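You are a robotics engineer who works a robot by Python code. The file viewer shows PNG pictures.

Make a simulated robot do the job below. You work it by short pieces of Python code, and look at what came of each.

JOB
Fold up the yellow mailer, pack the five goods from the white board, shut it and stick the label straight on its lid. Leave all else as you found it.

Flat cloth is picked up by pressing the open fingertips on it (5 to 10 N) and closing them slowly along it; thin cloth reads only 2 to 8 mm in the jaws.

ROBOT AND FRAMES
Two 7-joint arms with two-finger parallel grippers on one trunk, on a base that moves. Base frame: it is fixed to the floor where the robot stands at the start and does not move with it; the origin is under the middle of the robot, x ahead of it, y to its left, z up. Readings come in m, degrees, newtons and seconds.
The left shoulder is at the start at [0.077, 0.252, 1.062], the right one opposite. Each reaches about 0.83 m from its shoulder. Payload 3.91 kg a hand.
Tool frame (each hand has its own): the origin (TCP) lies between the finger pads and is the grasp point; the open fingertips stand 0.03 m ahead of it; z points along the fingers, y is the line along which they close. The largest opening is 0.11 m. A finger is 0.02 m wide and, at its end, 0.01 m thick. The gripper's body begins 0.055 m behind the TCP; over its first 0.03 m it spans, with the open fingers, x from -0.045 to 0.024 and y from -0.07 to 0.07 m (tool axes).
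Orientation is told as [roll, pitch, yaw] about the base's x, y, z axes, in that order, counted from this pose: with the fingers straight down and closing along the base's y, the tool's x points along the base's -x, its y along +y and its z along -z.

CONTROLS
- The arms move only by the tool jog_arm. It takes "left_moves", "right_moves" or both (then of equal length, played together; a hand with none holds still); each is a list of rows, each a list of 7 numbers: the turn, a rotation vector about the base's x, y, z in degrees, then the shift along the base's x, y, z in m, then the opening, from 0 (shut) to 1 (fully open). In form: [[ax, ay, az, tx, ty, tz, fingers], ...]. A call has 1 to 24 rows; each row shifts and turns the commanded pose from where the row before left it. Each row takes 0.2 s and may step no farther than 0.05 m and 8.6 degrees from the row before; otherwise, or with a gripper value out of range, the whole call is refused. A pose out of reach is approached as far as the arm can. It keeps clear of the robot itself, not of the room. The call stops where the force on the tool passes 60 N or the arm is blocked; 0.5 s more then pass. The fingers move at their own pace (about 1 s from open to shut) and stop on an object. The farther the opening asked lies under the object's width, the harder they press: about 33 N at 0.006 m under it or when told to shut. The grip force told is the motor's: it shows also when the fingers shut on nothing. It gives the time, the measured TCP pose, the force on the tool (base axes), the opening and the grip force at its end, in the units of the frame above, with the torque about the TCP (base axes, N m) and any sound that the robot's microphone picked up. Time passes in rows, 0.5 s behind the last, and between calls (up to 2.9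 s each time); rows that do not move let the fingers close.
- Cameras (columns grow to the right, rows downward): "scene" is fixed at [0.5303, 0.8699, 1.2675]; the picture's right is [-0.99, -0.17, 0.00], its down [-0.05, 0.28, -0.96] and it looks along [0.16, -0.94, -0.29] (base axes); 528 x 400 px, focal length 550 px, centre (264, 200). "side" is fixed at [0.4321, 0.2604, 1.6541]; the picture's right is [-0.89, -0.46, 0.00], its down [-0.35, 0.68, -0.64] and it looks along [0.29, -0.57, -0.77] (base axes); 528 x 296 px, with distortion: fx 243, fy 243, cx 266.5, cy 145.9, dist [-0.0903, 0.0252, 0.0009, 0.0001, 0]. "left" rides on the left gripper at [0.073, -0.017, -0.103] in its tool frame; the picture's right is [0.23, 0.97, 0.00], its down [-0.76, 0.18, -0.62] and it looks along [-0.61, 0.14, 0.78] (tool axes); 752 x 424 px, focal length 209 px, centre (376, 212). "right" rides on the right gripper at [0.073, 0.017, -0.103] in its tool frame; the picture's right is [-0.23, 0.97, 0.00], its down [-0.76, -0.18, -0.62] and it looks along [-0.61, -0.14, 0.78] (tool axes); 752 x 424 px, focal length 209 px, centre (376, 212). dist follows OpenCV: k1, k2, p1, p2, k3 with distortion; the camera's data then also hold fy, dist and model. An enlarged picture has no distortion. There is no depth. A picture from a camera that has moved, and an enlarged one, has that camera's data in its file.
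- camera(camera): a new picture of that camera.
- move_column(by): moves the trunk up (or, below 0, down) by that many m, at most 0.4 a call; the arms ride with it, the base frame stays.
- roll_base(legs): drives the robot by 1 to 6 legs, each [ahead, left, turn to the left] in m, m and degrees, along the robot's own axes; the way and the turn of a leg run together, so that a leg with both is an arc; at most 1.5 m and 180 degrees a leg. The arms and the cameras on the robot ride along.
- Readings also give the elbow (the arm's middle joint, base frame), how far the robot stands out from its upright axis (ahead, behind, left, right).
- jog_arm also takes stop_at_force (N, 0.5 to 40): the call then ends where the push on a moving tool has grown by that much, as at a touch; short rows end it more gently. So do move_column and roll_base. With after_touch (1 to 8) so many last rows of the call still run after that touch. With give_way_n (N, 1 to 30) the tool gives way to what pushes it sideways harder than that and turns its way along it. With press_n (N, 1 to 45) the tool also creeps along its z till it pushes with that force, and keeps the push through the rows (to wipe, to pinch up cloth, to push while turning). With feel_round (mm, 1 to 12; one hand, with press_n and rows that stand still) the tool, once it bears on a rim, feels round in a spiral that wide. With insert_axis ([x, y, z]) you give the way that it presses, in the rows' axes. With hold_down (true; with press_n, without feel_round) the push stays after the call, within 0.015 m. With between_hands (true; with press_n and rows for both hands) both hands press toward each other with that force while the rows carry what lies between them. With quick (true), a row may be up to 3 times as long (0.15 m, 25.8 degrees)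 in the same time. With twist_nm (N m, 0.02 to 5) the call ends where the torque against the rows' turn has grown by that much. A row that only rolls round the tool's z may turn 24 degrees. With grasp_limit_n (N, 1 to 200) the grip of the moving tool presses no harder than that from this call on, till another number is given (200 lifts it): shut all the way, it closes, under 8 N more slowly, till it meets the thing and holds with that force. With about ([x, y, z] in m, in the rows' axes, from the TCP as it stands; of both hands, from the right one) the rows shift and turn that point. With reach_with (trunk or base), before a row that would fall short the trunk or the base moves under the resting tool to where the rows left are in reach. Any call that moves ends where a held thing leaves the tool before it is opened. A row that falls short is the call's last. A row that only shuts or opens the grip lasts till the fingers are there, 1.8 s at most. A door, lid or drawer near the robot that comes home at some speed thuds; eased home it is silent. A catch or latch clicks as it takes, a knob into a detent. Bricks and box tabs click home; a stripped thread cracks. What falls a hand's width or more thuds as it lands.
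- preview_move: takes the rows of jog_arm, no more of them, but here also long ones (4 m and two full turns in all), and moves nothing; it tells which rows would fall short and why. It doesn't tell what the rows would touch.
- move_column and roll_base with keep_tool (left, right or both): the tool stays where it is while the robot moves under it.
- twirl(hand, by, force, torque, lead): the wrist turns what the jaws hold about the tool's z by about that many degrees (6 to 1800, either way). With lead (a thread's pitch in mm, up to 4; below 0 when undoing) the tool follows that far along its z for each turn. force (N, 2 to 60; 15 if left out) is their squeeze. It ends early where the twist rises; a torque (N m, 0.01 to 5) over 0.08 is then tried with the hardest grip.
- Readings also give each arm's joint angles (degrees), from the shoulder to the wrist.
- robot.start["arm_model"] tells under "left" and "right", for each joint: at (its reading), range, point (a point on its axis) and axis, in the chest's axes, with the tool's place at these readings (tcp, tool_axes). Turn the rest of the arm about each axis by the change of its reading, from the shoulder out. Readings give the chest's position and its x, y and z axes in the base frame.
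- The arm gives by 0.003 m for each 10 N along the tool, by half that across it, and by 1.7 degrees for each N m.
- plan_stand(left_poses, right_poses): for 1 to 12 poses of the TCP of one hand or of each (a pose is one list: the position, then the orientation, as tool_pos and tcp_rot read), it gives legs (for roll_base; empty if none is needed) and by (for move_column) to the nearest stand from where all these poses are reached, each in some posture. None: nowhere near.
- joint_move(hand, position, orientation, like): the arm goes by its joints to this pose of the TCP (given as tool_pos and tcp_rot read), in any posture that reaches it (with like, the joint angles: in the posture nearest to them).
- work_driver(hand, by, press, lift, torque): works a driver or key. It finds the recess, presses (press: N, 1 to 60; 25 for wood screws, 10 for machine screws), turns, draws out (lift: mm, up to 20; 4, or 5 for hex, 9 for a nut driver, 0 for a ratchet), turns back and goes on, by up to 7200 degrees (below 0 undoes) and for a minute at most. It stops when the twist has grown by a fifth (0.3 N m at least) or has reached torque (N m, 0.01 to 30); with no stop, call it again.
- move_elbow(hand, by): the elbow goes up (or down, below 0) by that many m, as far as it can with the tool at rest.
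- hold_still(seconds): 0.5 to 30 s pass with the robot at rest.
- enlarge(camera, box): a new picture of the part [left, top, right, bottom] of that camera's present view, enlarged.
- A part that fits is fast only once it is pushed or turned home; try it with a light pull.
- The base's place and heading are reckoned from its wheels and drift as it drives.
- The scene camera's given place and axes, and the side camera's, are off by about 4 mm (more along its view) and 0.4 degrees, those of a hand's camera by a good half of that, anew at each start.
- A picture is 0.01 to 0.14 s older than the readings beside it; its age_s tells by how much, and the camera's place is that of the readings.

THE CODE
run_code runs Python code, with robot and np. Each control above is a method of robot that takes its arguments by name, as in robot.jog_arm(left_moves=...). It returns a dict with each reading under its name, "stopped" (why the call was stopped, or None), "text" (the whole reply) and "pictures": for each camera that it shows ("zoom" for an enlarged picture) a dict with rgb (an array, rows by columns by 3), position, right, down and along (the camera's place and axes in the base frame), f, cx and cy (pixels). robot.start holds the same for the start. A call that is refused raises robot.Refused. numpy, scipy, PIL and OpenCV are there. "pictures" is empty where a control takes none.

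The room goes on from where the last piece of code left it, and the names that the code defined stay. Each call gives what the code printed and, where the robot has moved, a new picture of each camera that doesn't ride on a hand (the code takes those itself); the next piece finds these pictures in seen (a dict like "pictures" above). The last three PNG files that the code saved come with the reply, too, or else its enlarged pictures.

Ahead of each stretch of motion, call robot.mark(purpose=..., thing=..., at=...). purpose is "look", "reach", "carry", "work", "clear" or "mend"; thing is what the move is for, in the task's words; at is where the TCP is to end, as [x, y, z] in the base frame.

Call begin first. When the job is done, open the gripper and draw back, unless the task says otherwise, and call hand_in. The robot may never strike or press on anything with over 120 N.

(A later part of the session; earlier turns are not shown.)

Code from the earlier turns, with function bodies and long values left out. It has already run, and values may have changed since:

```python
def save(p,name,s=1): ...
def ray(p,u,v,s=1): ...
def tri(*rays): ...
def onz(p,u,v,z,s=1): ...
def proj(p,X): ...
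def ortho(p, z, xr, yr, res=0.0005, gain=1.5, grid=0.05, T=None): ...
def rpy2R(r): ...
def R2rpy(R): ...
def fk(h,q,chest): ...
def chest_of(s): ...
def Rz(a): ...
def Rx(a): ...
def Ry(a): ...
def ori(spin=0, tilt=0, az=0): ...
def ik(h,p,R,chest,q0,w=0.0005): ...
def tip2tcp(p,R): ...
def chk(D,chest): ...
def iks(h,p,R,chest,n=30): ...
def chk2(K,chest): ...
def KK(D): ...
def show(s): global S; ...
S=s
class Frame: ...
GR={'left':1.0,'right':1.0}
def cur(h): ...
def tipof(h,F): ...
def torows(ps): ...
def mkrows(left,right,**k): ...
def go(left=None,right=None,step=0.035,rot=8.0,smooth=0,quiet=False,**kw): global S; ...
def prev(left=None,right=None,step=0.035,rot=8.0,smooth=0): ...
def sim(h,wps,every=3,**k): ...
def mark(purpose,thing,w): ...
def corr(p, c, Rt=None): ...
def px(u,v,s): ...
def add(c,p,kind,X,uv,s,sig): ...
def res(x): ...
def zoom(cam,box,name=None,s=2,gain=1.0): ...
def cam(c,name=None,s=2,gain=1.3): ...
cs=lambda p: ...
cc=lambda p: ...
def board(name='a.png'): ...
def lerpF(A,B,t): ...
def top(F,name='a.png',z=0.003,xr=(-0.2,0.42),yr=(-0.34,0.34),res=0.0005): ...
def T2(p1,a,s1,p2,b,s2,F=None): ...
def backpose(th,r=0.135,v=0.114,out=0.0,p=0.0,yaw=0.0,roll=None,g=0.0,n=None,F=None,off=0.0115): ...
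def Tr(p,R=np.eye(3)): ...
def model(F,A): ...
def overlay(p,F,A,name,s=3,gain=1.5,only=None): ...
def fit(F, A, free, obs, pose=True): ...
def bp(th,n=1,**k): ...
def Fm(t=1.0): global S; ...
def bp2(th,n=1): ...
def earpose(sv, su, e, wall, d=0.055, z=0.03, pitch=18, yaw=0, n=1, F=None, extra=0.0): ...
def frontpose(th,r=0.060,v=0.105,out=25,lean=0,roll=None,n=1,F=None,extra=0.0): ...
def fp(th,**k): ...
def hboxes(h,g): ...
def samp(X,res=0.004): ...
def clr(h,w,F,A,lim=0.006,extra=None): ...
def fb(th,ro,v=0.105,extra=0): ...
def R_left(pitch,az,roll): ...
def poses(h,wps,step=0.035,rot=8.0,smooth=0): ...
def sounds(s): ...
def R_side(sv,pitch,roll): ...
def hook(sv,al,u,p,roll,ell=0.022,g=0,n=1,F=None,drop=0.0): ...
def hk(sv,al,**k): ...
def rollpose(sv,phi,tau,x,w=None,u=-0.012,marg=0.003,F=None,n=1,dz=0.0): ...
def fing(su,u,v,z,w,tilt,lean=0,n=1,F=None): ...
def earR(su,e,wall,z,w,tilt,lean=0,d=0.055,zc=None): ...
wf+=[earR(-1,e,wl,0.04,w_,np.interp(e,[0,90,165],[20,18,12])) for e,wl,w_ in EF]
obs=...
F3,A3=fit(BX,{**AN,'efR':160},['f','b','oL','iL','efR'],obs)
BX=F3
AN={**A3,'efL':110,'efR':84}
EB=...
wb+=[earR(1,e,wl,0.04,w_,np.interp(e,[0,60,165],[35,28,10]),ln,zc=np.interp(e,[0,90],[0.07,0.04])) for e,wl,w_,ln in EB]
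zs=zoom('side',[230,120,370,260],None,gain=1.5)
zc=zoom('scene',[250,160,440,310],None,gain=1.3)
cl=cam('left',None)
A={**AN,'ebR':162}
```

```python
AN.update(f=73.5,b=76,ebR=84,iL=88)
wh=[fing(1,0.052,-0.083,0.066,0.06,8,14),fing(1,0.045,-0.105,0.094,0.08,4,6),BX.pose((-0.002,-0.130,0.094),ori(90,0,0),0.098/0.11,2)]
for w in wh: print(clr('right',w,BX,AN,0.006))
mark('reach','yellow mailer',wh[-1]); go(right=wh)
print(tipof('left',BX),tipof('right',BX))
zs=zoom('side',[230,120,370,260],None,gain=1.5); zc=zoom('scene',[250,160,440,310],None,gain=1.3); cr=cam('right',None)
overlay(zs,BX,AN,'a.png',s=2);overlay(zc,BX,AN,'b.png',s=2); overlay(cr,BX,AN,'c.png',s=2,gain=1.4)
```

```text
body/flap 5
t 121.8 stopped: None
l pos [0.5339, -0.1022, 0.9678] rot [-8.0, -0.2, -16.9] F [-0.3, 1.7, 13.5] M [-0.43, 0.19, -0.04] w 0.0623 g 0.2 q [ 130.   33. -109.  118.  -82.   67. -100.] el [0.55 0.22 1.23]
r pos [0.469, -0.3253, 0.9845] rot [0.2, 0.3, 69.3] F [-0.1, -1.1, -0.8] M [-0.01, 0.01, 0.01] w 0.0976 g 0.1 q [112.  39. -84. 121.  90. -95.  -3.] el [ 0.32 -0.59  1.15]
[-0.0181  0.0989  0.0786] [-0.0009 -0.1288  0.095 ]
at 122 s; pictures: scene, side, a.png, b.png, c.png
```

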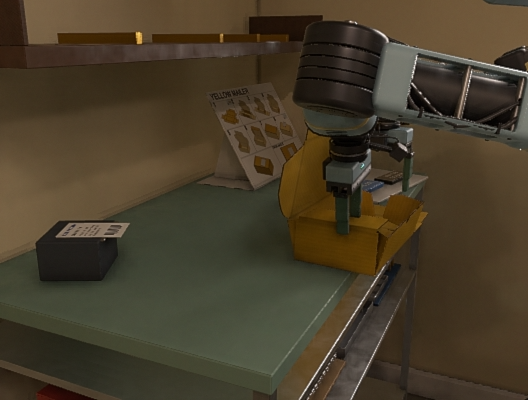

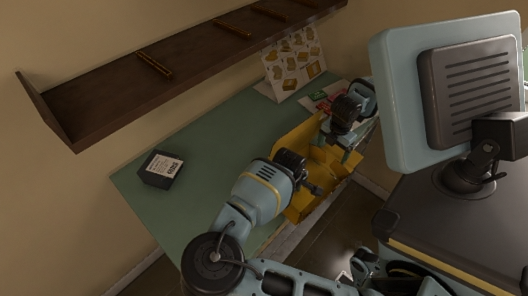

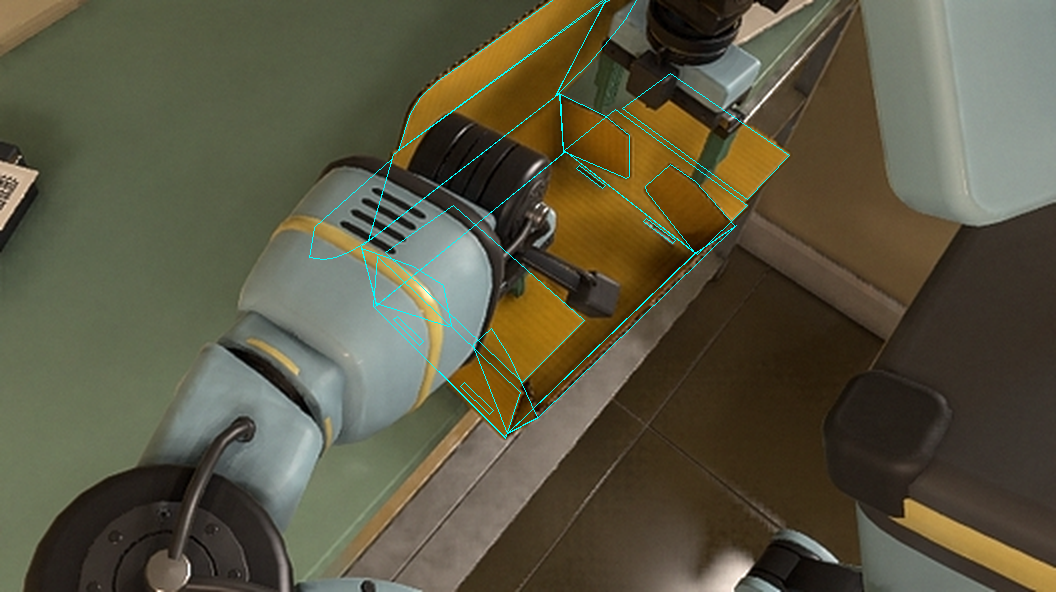

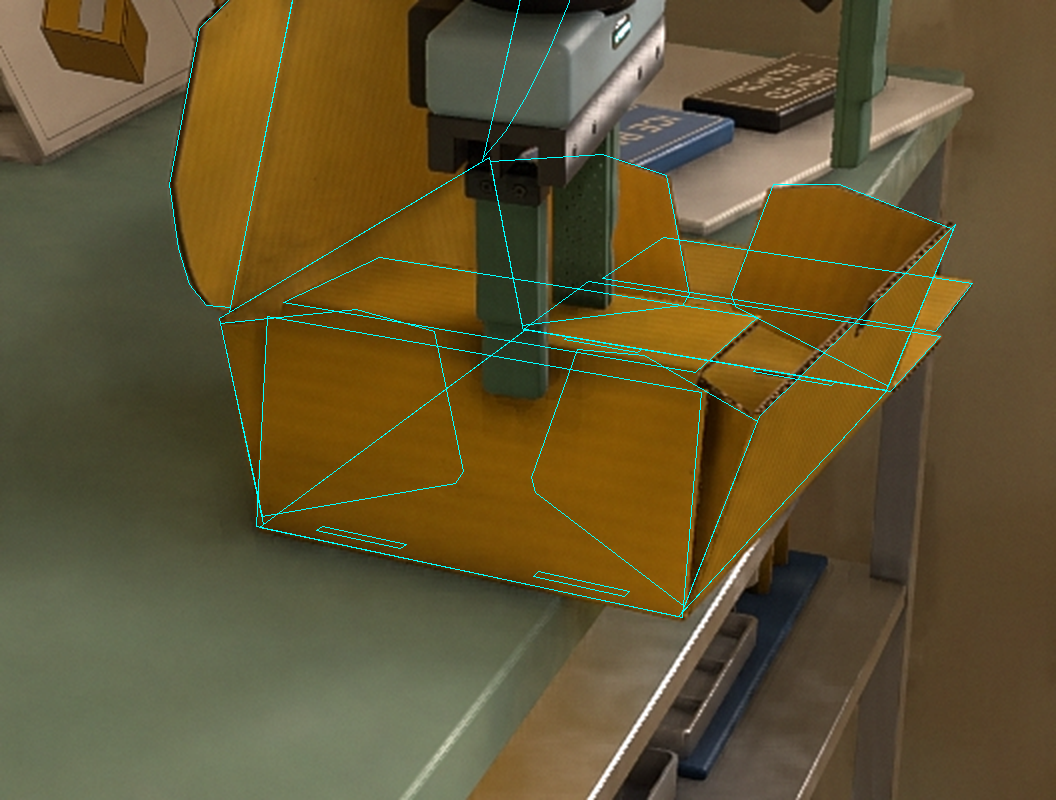

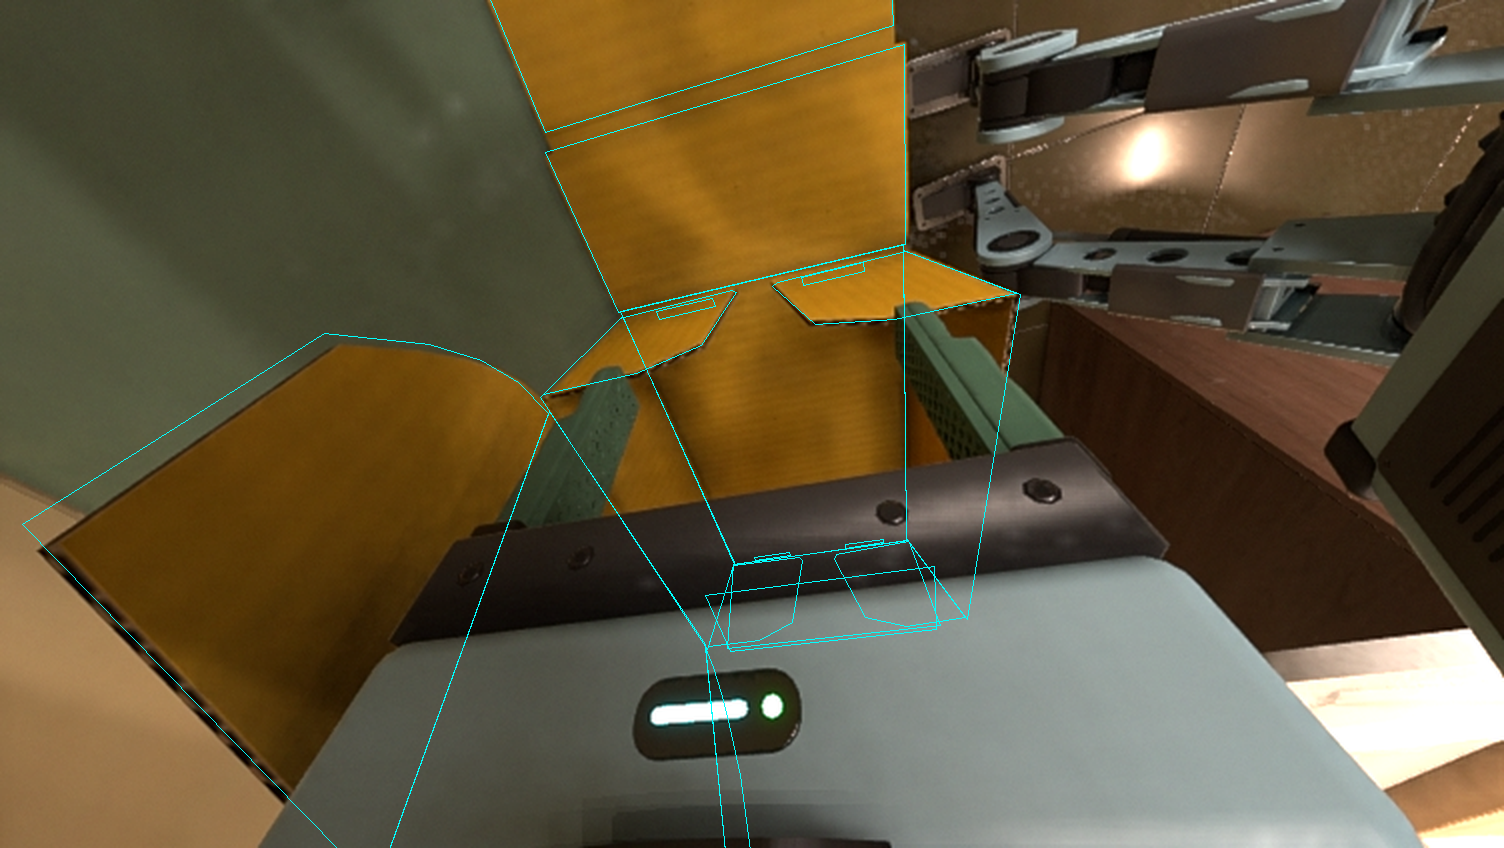

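```python
def hold(z,w,n=1): return BX.pose((-0.001,-0.130,z),ori(90,0,0),w/0.11,n)
wr=[hold(0.088,0.094),hold(0.083,0.094),hold(0.081,0.094),hold(0.0795,0.094),hold(0.078,0.088),hold(0.0765,0.0815),hold(0.075,0.075),hold(0.0735,0.0685),hold(0.072,0.062),hold(0.071,0.056),hold(0.071,0.056)]
t=np.radians(8)
wl=[BX.pose((-0.018,0.0784+0.031*np.cos(t),0.0955-0.031*np.sin(t)),R_side(1,82,-90),GR['left'],3)]
COMP={'left':True}
mark('work','yellow mailer',wr[-1]); go(left=wl,right=wr); COMP={}
print(tipof('left',BX),tipof('right',BX))
zs=zoom('side',[230,120,370,260],None,gain=1.5); zc=zoom('scene',[250,160,440,310],None,gain=1.3); cr=cam('right',None); cl=cam('left',None)
A={**AN,'f':89,'b':89,'oL':88,'iL':80,'efL':88,'ebL':88,'lid':8}
overlay(cl,BX,A,'a.png',s=2);overlay(zc,BX,A,'b.png',s=2); overlay(cr,BX,A,'c.png',s=2,gain=1.4)
```

```text
t 124.7 stopped: None
l pos [0.5374, -0.0924, 0.9784] rot [-7.5, 0.0, -20.7] F [1.5, 0.3, 2.1] M [-0.05, 0.01, 0.06] w 0.0621 g 0.2 q [ 131.   35. -108.  118.  -79.   69. -106.] el [0.55 0.23 1.24]
r pos [0.4688, -0.3285, 0.9661] rot [-0.5, -0.4, 69.4] F [0.3, -1.5, 12.9] M [-0.06, -0.05, -0.01] w 0.0553 g 0.0 q [110.  40. -85. 122.  87. -93.  -3.] el [ 0.32 -0.6   1.14]
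[-0.0187  0.1095  0.0892] [ 0.0004 -0.1315  0.0766]
at 125 s; pictures: scene, side, a.png, b.png, c.png
```

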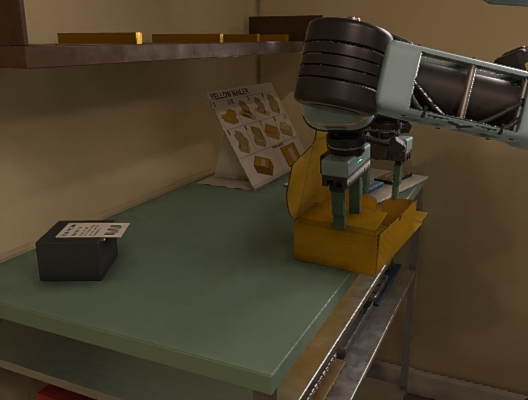

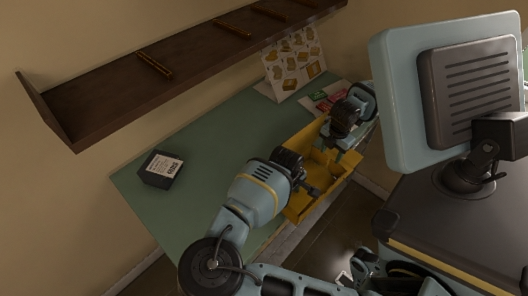

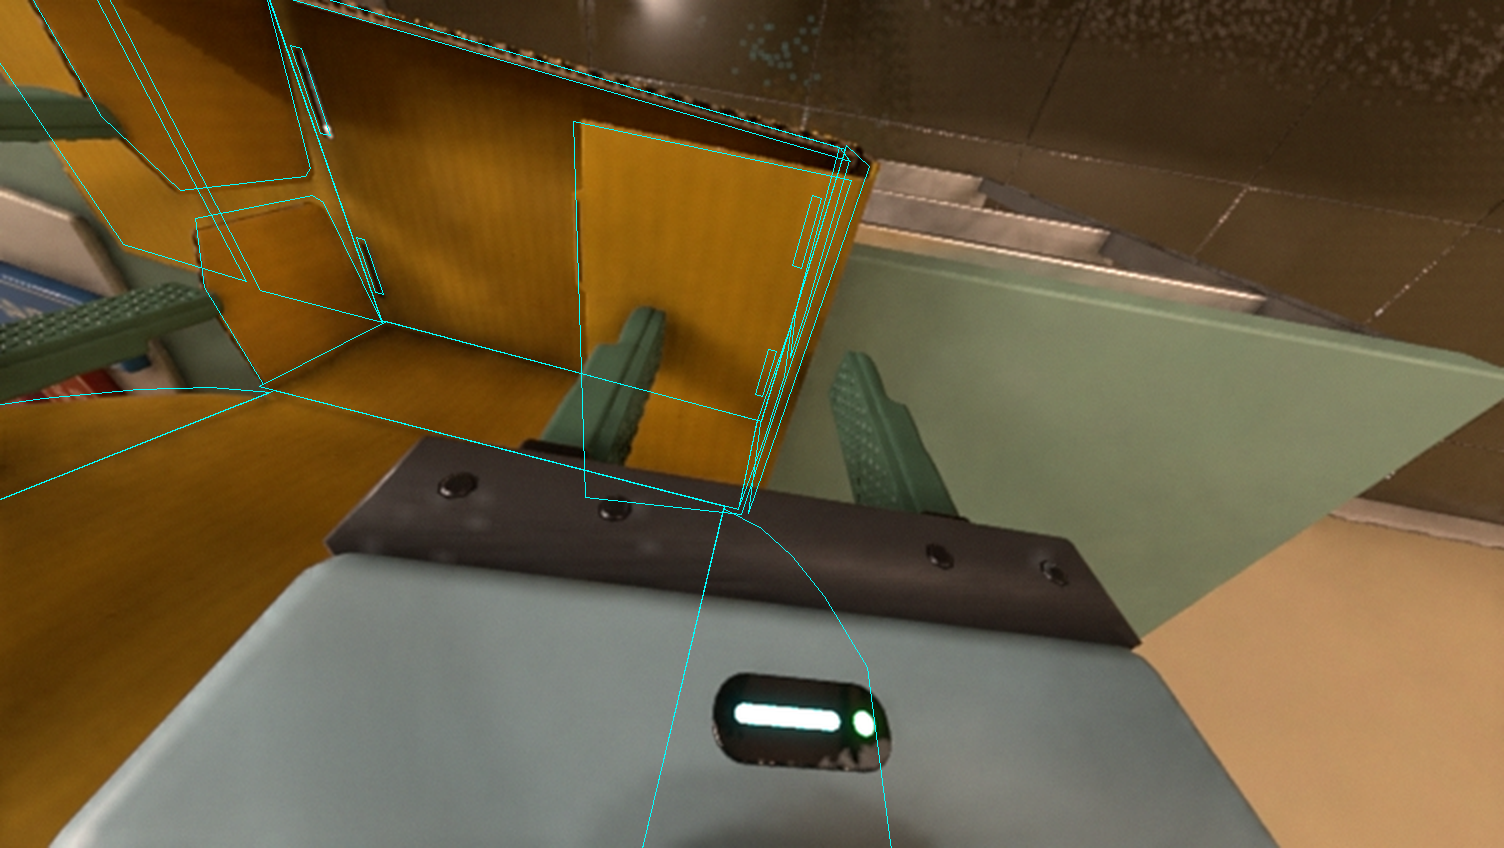

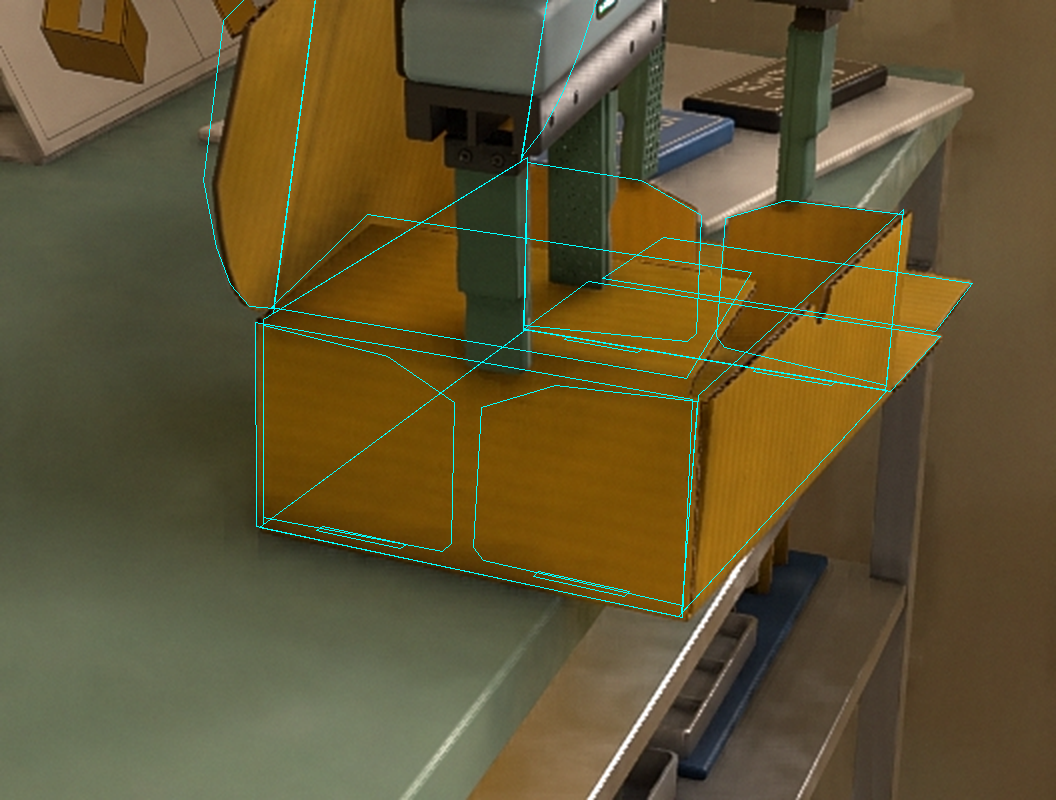

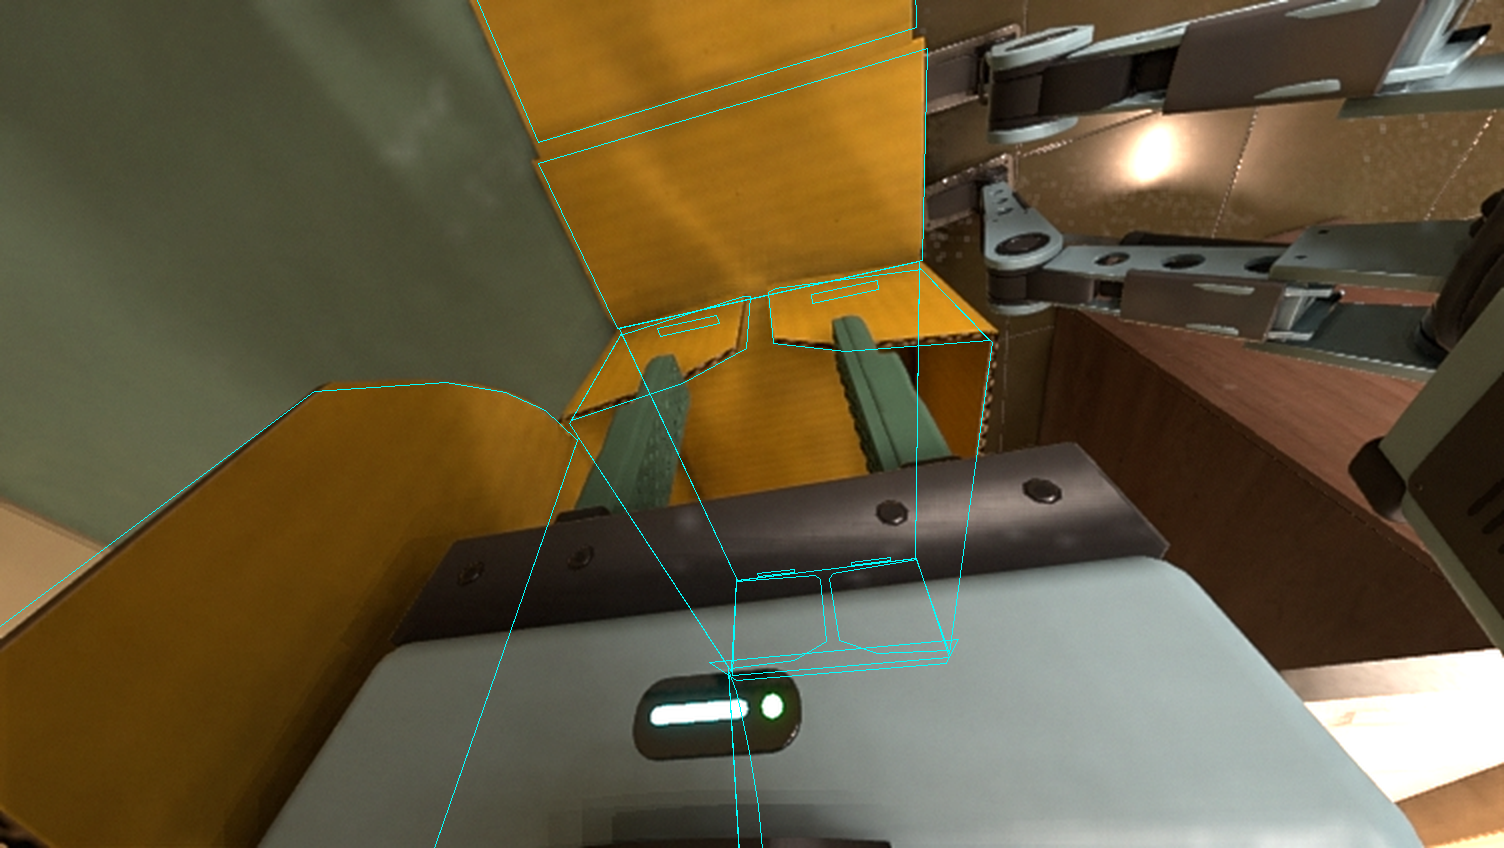

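```python
PH=[(90,8),(101,7),(112,6),(123,5),(134,4),(144,3),(153,2),(161,1),(168,0),(174,0)]
w3=[rollpose(1,p,t_,0.049,u=-0.0185,marg=0.004) for p,t_ in PH]
gs=[GR['left']]+[w[2] for w in w3]
g2=[];last=gs[0]
for i,w in enumerate(w3):
    g=0.5*(gs[i]+gs[i+1])
    if abs(g-last)*0.11<0.0031: g=last
    last=g; g2.append((w[0],w[1],g,1))
w3=g2+[BX.pose((-0.0185,0.1245,0.031),R_side(1,90,-90),0.012/0.11,1),BX.pose((-0.0185,0.1245,0.031),R_side(1,90,-90),0.0,1)]
for w in w3: print(BX.l(w[0]+0.03*w[1][:,2]),round(w[2]*0.11,4))
mark('work','yellow mailer',w3[-1]); go(left=w3)
print(tipof('left',BX),tipof('right',BX))
zs=zoom('side',[230,120,370,260],None,gain=1.5); zc=zoom('scene',[250,160,440,310],None,gain=1.3); cr=cam('right',None); cl=cam('left',None)
A={**AN,'f':88,'b':88,'oL':90,'iL':180,'efL':90,'ebL':90,'lid':10}
overlay(cl,BX,A,'a.png',s=2);overlay(zc,BX,A,'b.png',s=2); overlay(zs,BX,A,'c.png',s=2,gain=1.4)
```

```text
[-0.0185  0.1037  0.0822] 0.062
[-0.0185  0.1038  0.0729] 0.062
[-0.0185  0.1048  0.0639] 0.0584
[-0.0185  0.1067  0.0555] 0.0584
[-0.0185  0.1093  0.0481] 0.0508
[-0.0185  0.1124  0.0423] 0.045
[-0.0185  0.1155  0.0381] 0.0388
[-0.0185  0.1186  0.0351] 0.0326
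[-0.0185  0.1214  0.0332] 0.0267
[-0.0185  0.1239  0.0319] 0.0213
[-0.0185  0.1245  0.031 ] 0.012
[-0.0185  0.1245  0.031 ] 0.0
t 127.6 stopped: None
l pos [0.5414, -0.0812, 0.9229] rot [0.0, 0.2, -20.2] F [0.9, -0.2, 1.1] M [0.0, -0.03, 0.01] w 0.0085 g 32.7 q [ 127.   31. -113.  117.  -87.   70. -102.] el [0.56 0.21 1.22]
r pos [0.4687, -0.3285, 0.9661] rot [-0.5, -0.4, 69.4] F [0.5, -0.1, 13.7] M [-0.04, -0.11, 0.01] w 0.0553 g 0.0 q [110.  40. -85. 122.  87. -93.  -3.] el [ 0.32 -0.6   1.14]
[-0.019   0.1253  0.0334] [ 0.0003 -0.1315  0.0766]
at 128 s; pictures: scene, side, a.png, b.png, c.png
```

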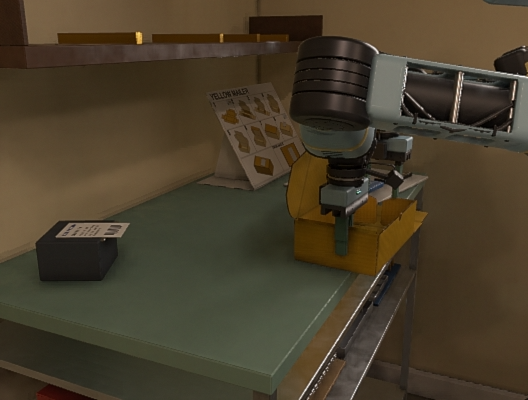

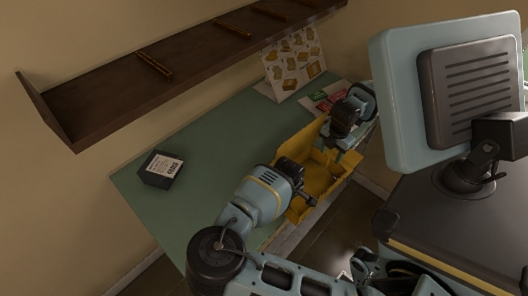

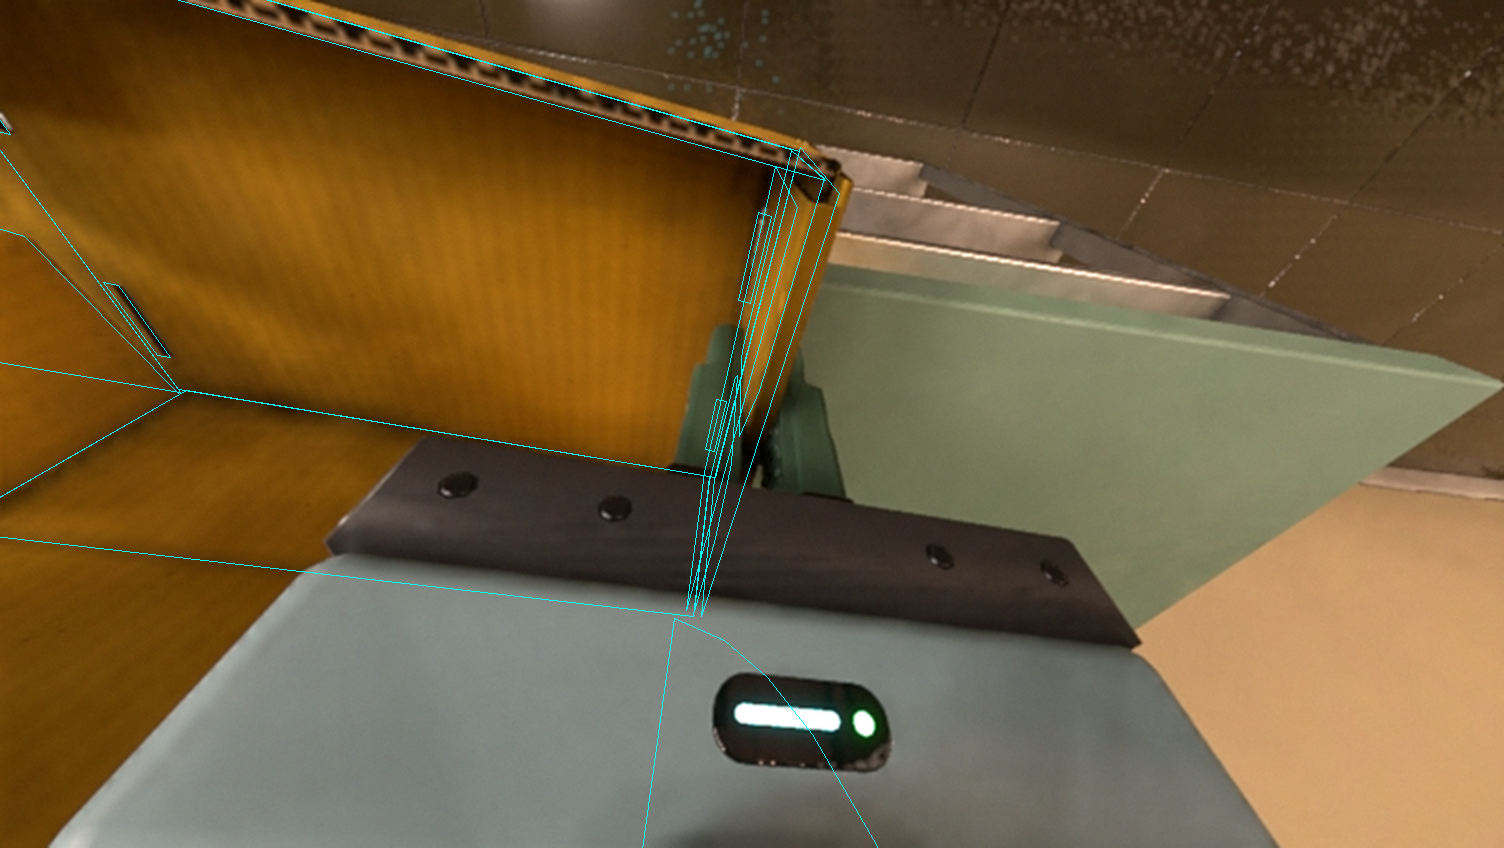

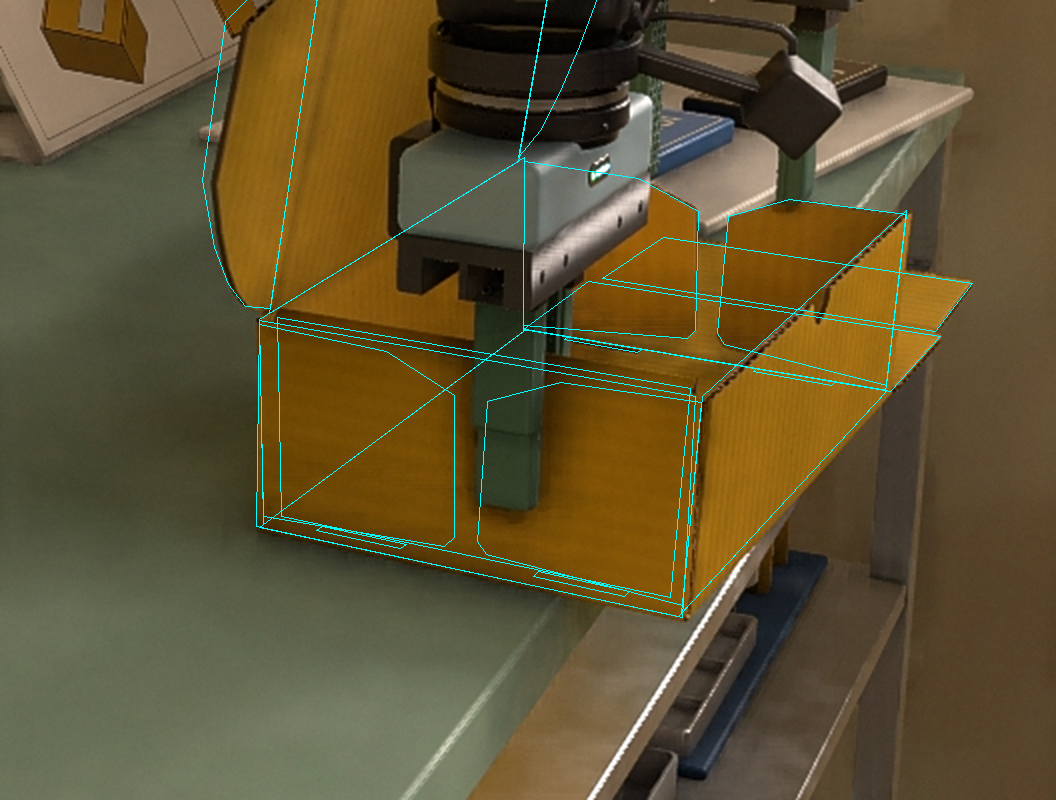

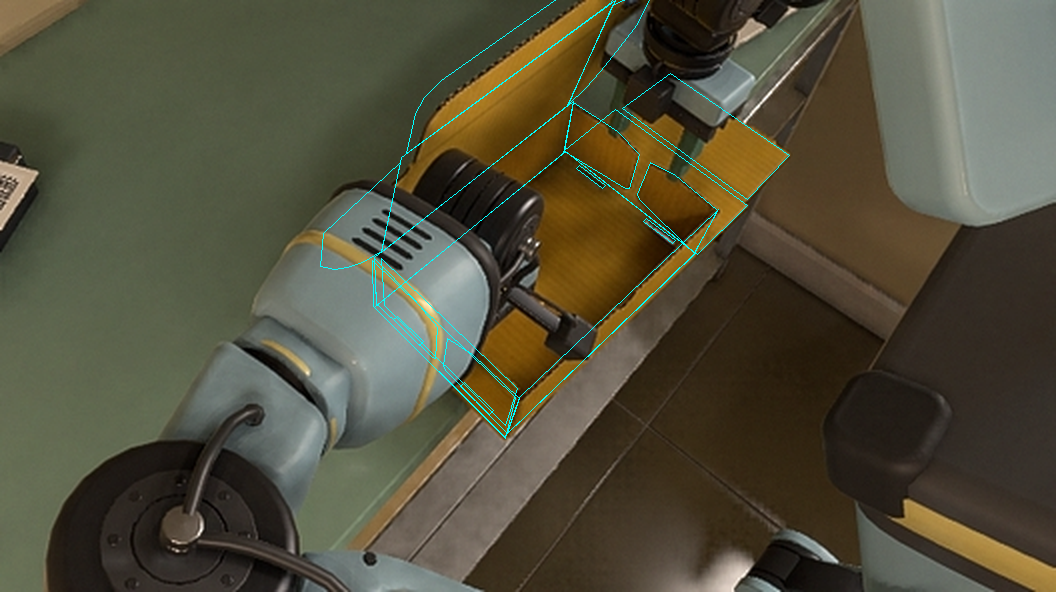

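```python
print(S['text'])
z=zoom('left',[330,60,450,180],'a.png',gain=2.0); z2=zoom('scene',[365,215,395,245],'b.png',gain=2.2); z3=zoom('scene',[270,200,300,230],'c.png',gain=2.2)
```

```text
t: 127.6
left_tool_pos: [0.5414, -0.0812, 0.9229]
left_tcp_rot: [0.0, 0.2, -20.2]
left_contact_force: [0.9, -0.2, 1.1]
left_moment: [0.0, -0.03, 0.01]
left_gripper_width: 0.0085
left_finger_force: 32.7
left_joint angles: [127.1, 30.7, -113.3, 116.8, -87.3, 70.3, -101.7]
left_elbow: [0.5583, 0.21, 1.2173]
right_tool_pos: [0.4687, -0.3285, 0.9661]
right_tcp_rot: [-0.5, -0.4, 69.4]
right_contact_force: [0.5, -0.1, 13.7]
right_moment: [-0.04, -0.11, 0.01]
right_gripper_width: 0.0553
right_finger_force: 0.0
right_joint angles: [109.5, 40.1, -85.4, 121.5, 87.1, -92.8, -3.3]
right_elbow: [0.316, -0.5984, 1.1389]
left joints allow a turn about the tool's z of: [70.0, -270.0]
trunk travel left (down, up): [-0.42, 0.094]
robot x, y, heading: [0.1122, -0.0809, -15.3]
stands out: [0.466, 0.282, 0.47, 0.508]
chest position: [0.1496, -0.0926, 1.17]
chest axes: [[0.8791, -0.2385, -0.4127], [0.2618, 0.9651, -0.0001], [0.3984, -0.108, 0.9109]]
at 128 s; pictures: a.png, b.png, c.png
```

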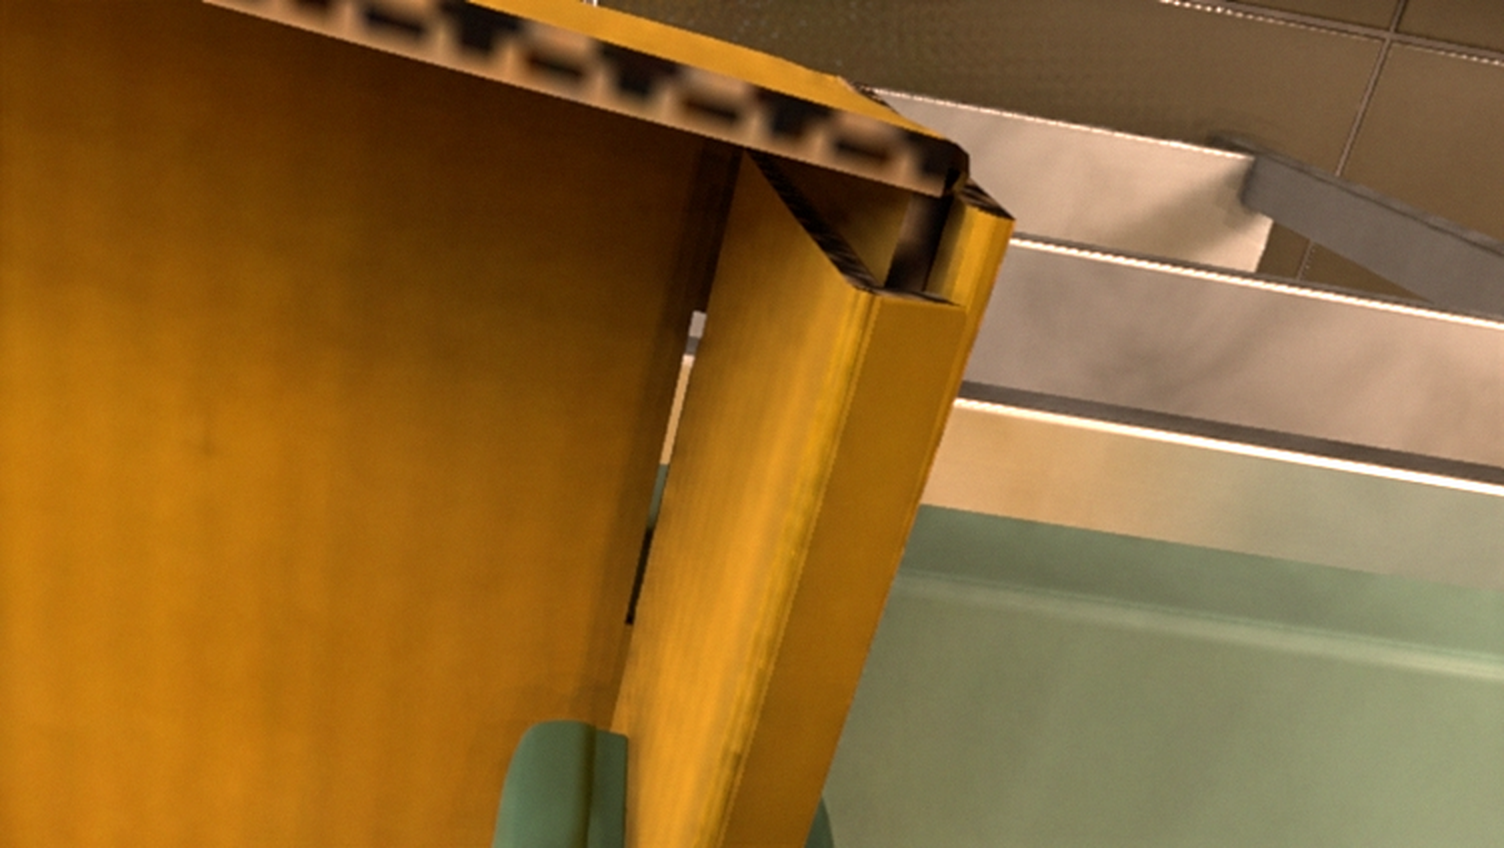

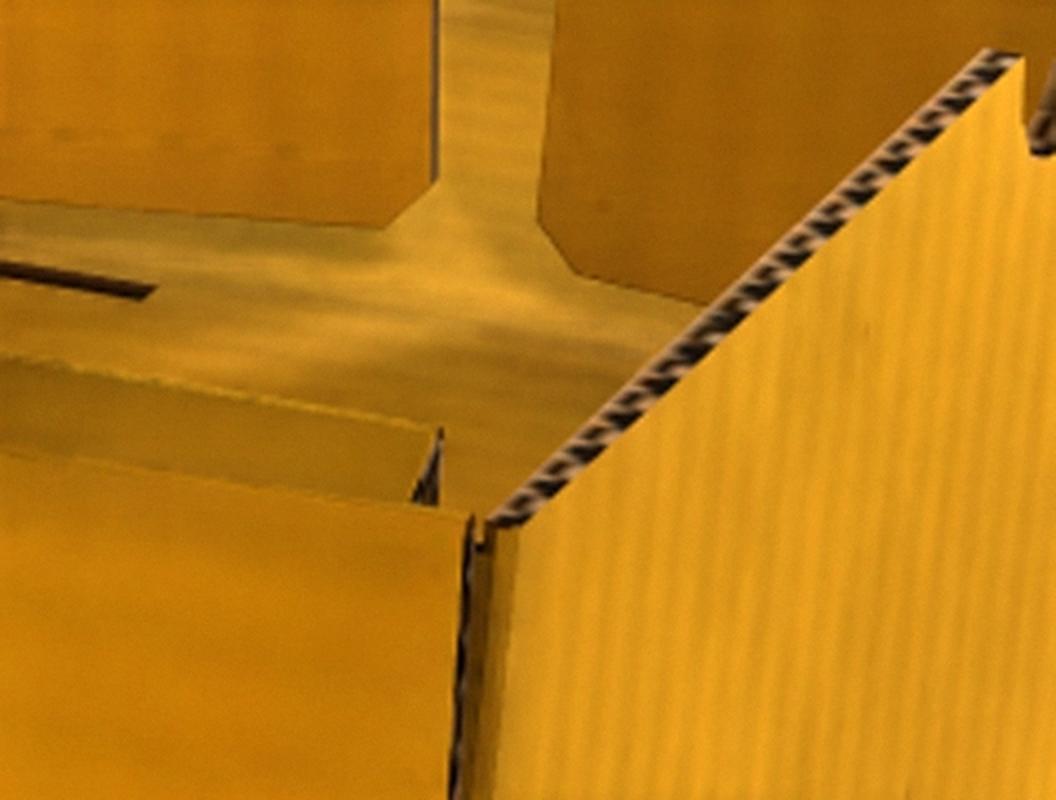

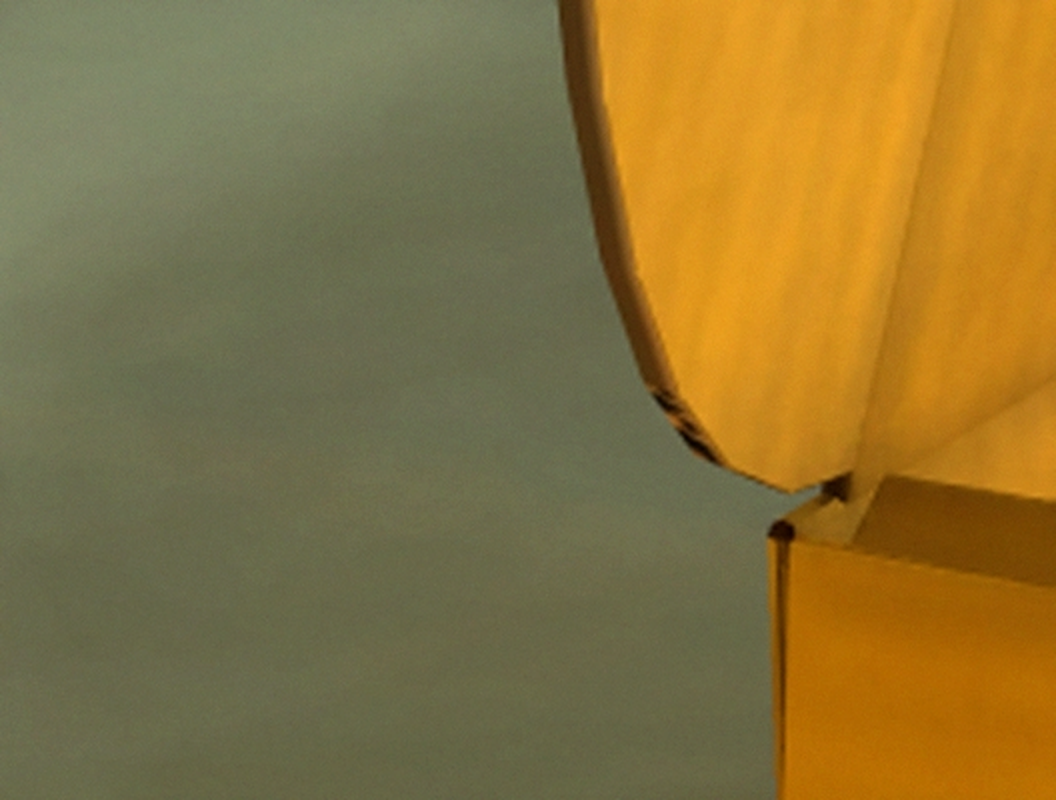

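```python
def t2(*o):
    r=tri([(p,px(*uv,2)) for p,uv in o]) if False else None
def tr(*o):
    A=np.zeros((3,3)); b=np.zeros(3); L=[]
    for p,uv in o:
        x,y=px(*uv,2); d=p['along']+(x-p['cx'])/p['f']*p['right']+(y-p['cy'])/p['f']*p['down']; d=d/np.linalg.norm(d)
        M=np.eye(3)-np.outer(d,d); A+=M; b+=M@p['position']; L.append((M,p['position']))
    X=np.linalg.solve(A,b); return X,[round(float(np.linalg.norm(M@(X-c))*1000),1) for M,c in L]
for n,a,b in [('strip inner',(877,292),(440,430)),('strip outer',(965,308),(412,503)),('outer top',(1012,220),(470,517)),('front wall top',(962,150),(520,527))]:
    X,r=tr((z,a),(z2,b)); print(n,BX.l(X),r)
```

```text
strip inner [-0.0785  0.1232  0.0845] [0.3, 0.3]
strip outer [-0.0784  0.1284  0.0811] [0.5, 0.5]
outer top [-0.0827  0.1293  0.0811] [0.4, 0.4]
front wall top [-0.085   0.126   0.0798] [0.5, 0.5]
at 128 s; pictures: none, as the robot has not moved
```

```python
def seat(sv,lam,z,w,utop,v=0.1253,n=1,F=None):
    return (F or BX).pose((utop+(0.08-z)*np.tan(np.radians(lam)),sv*v,z),Ry(-lam)@R_side(sv,90,-90),w/0.11,n)
ws=[seat(1,0,0.0334,0.0125,-0.019),seat(1,7,0.029,0.0125,-0.017),seat(1,15,0.024,0.0125,-0.014),seat(1,22,0.019,0.0125,-0.011),seat(1,22,0.0165,0.009,-0.011)]
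for w in ws: print(BX.l(w[0]+0.03*w[1][:,2]),clr('left',w,BX,A,0.008))
u1=BX.l(ws[-1][0]+0.03*ws[-1][1][:,2])[0]
ws+=[BX.pose((u1,0.1253,z),Ry(-22)@R_side(1,90,-90),0.009/0.11,1) for z in (0.012,0.007,0.002,-0.002)]
sim('left',ws); prev(left=ws)
```

```text
[-0.019   0.1253  0.0334] tip+/efL 5, root+/efL 5, tip-/efL 4, root-/efL 4, tip+/oL 2, root+/oL 2, tip-/oL 7, root-/oL 7, tip-/iL 1, root-/iL 1
[-0.0107  0.1253  0.029 ] tip+/efL 5, root+/efL 5, tip-/efL 4, root-/efL 4, tip+/ebL 7, tip-/ebL 7, tip+/oL 2, root+/oL 2, tip-/oL 7, root-/oL 7, tip-/iL 1, root-/iL 1
[0.001  0.1253 0.024 ] tip+/efL 5, root+/efL 5, tip-/efL 4, root-/efL 4, tip+/ebL 5, root+/ebL 5, tip-/ebL 4, root-/ebL 4, tip+/oL 2, root+/oL 2, tip-/oL 7, root-/oL 7, tip-/iL 1, root-/iL 1
[0.0136 0.1253 0.019 ] tip+/efL 5, root+/efL 5, tip-/efL 4, root-/efL 4, tip+/ebL 5, root+/ebL 5, tip-/ebL 4, root-/ebL 4, tip+/oL 2, root+/oL 2, carr+/oL 5, tip-/oL 7, root-/oL 7, body/oL 7, tip-/iL 1, root-/iL 1, carr-/iL 4, body/iL 7
[0.0147 0.1253 0.0165] tip+/efL 4, root+/efL 4, tip-/efL 3, root-/efL 2, carr-/efL 8, tip+/ebL 3, root+/ebL 3, tip-/ebL 2, root-/ebL 3, tip+/oL 0, root+/oL 0, carr+/oL 4, tip-/oL 5, root-/oL 5, body/oL 5, tip+/iL 7, root+/iL 7, tip-/iL -1, root-/iL -1, carr-/iL 2, body/iL 5
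0 [ 127.   31. -113.  117.  -87.   70. -101.] e 0.000 0.0 el [0.48 0.35 0.36] wr [0.54 0.07 0.25]
3 [ 127.   31. -116.  124. -108.   68.  -88.] e 0.000 0.0 el [0.48 0.35 0.35] wr [0.51 0.07 0.24]
6 [ 124.   31. -118.  126. -120.   68.  -82.] e 0.000 0.0 el [0.48 0.35 0.34] wr [0.49 0.07 0.22]
9 [ 123.   31. -119.  125. -122.   67.  -82.] e 0.000 0.0 el [0.48 0.35 0.33] wr [0.49 0.07 0.2 ]
rows 9 every row is in reach
at 128 s; pictures: scene, side
```

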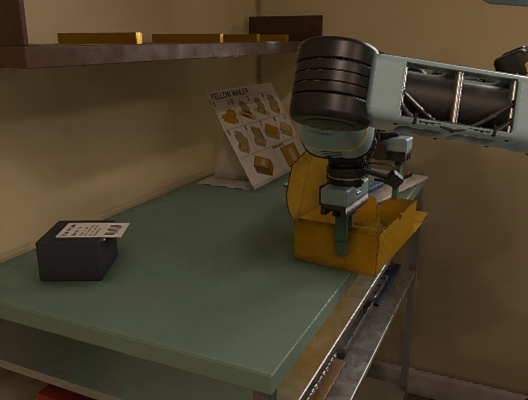

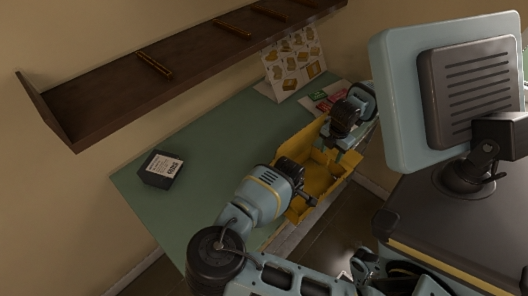

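```python
mark('work','yellow mailer',ws[-3]); go(left=ws)
print(tipof('left',BX),tipof('right',BX))
zc=zoom('scene',[250,160,440,310],'b.png',gain=1.5); z3=zoom('scene',[270,200,300,230],'c.png',gain=2.2); z=zoom('left',[300,0,480,180],'a.png',gain=2.0)
```

```text
>> ['heard: click, click']
t 130.4 stopped: None
l pos [0.5626, -0.0881, 0.8963] rot [0.0, -21.3, -21.1] F [0.2, 7.9, 30.3] M [0.17, 0.82, -0.23] w 0.0099 g 8.8 q [ 126.   30. -120.  125. -118.   66.  -83.] el [0.56 0.21 1.2 ]
r pos [0.4683, -0.328, 0.9661] rot [-0.6, -0.4, 69.2] F [2.7, -2.0, 13.1] M [0.01, -0.03, -0.04] w 0.0558 g 0.0 q [111.  40. -86. 122.  88. -92.  -3.] el [ 0.32 -0.6   1.14]
[0.0143 0.1262 0.0088] [-0.0002 -0.1312  0.0766]
at 130 s; pictures: scene, side, b.png, c.png, a.png
```

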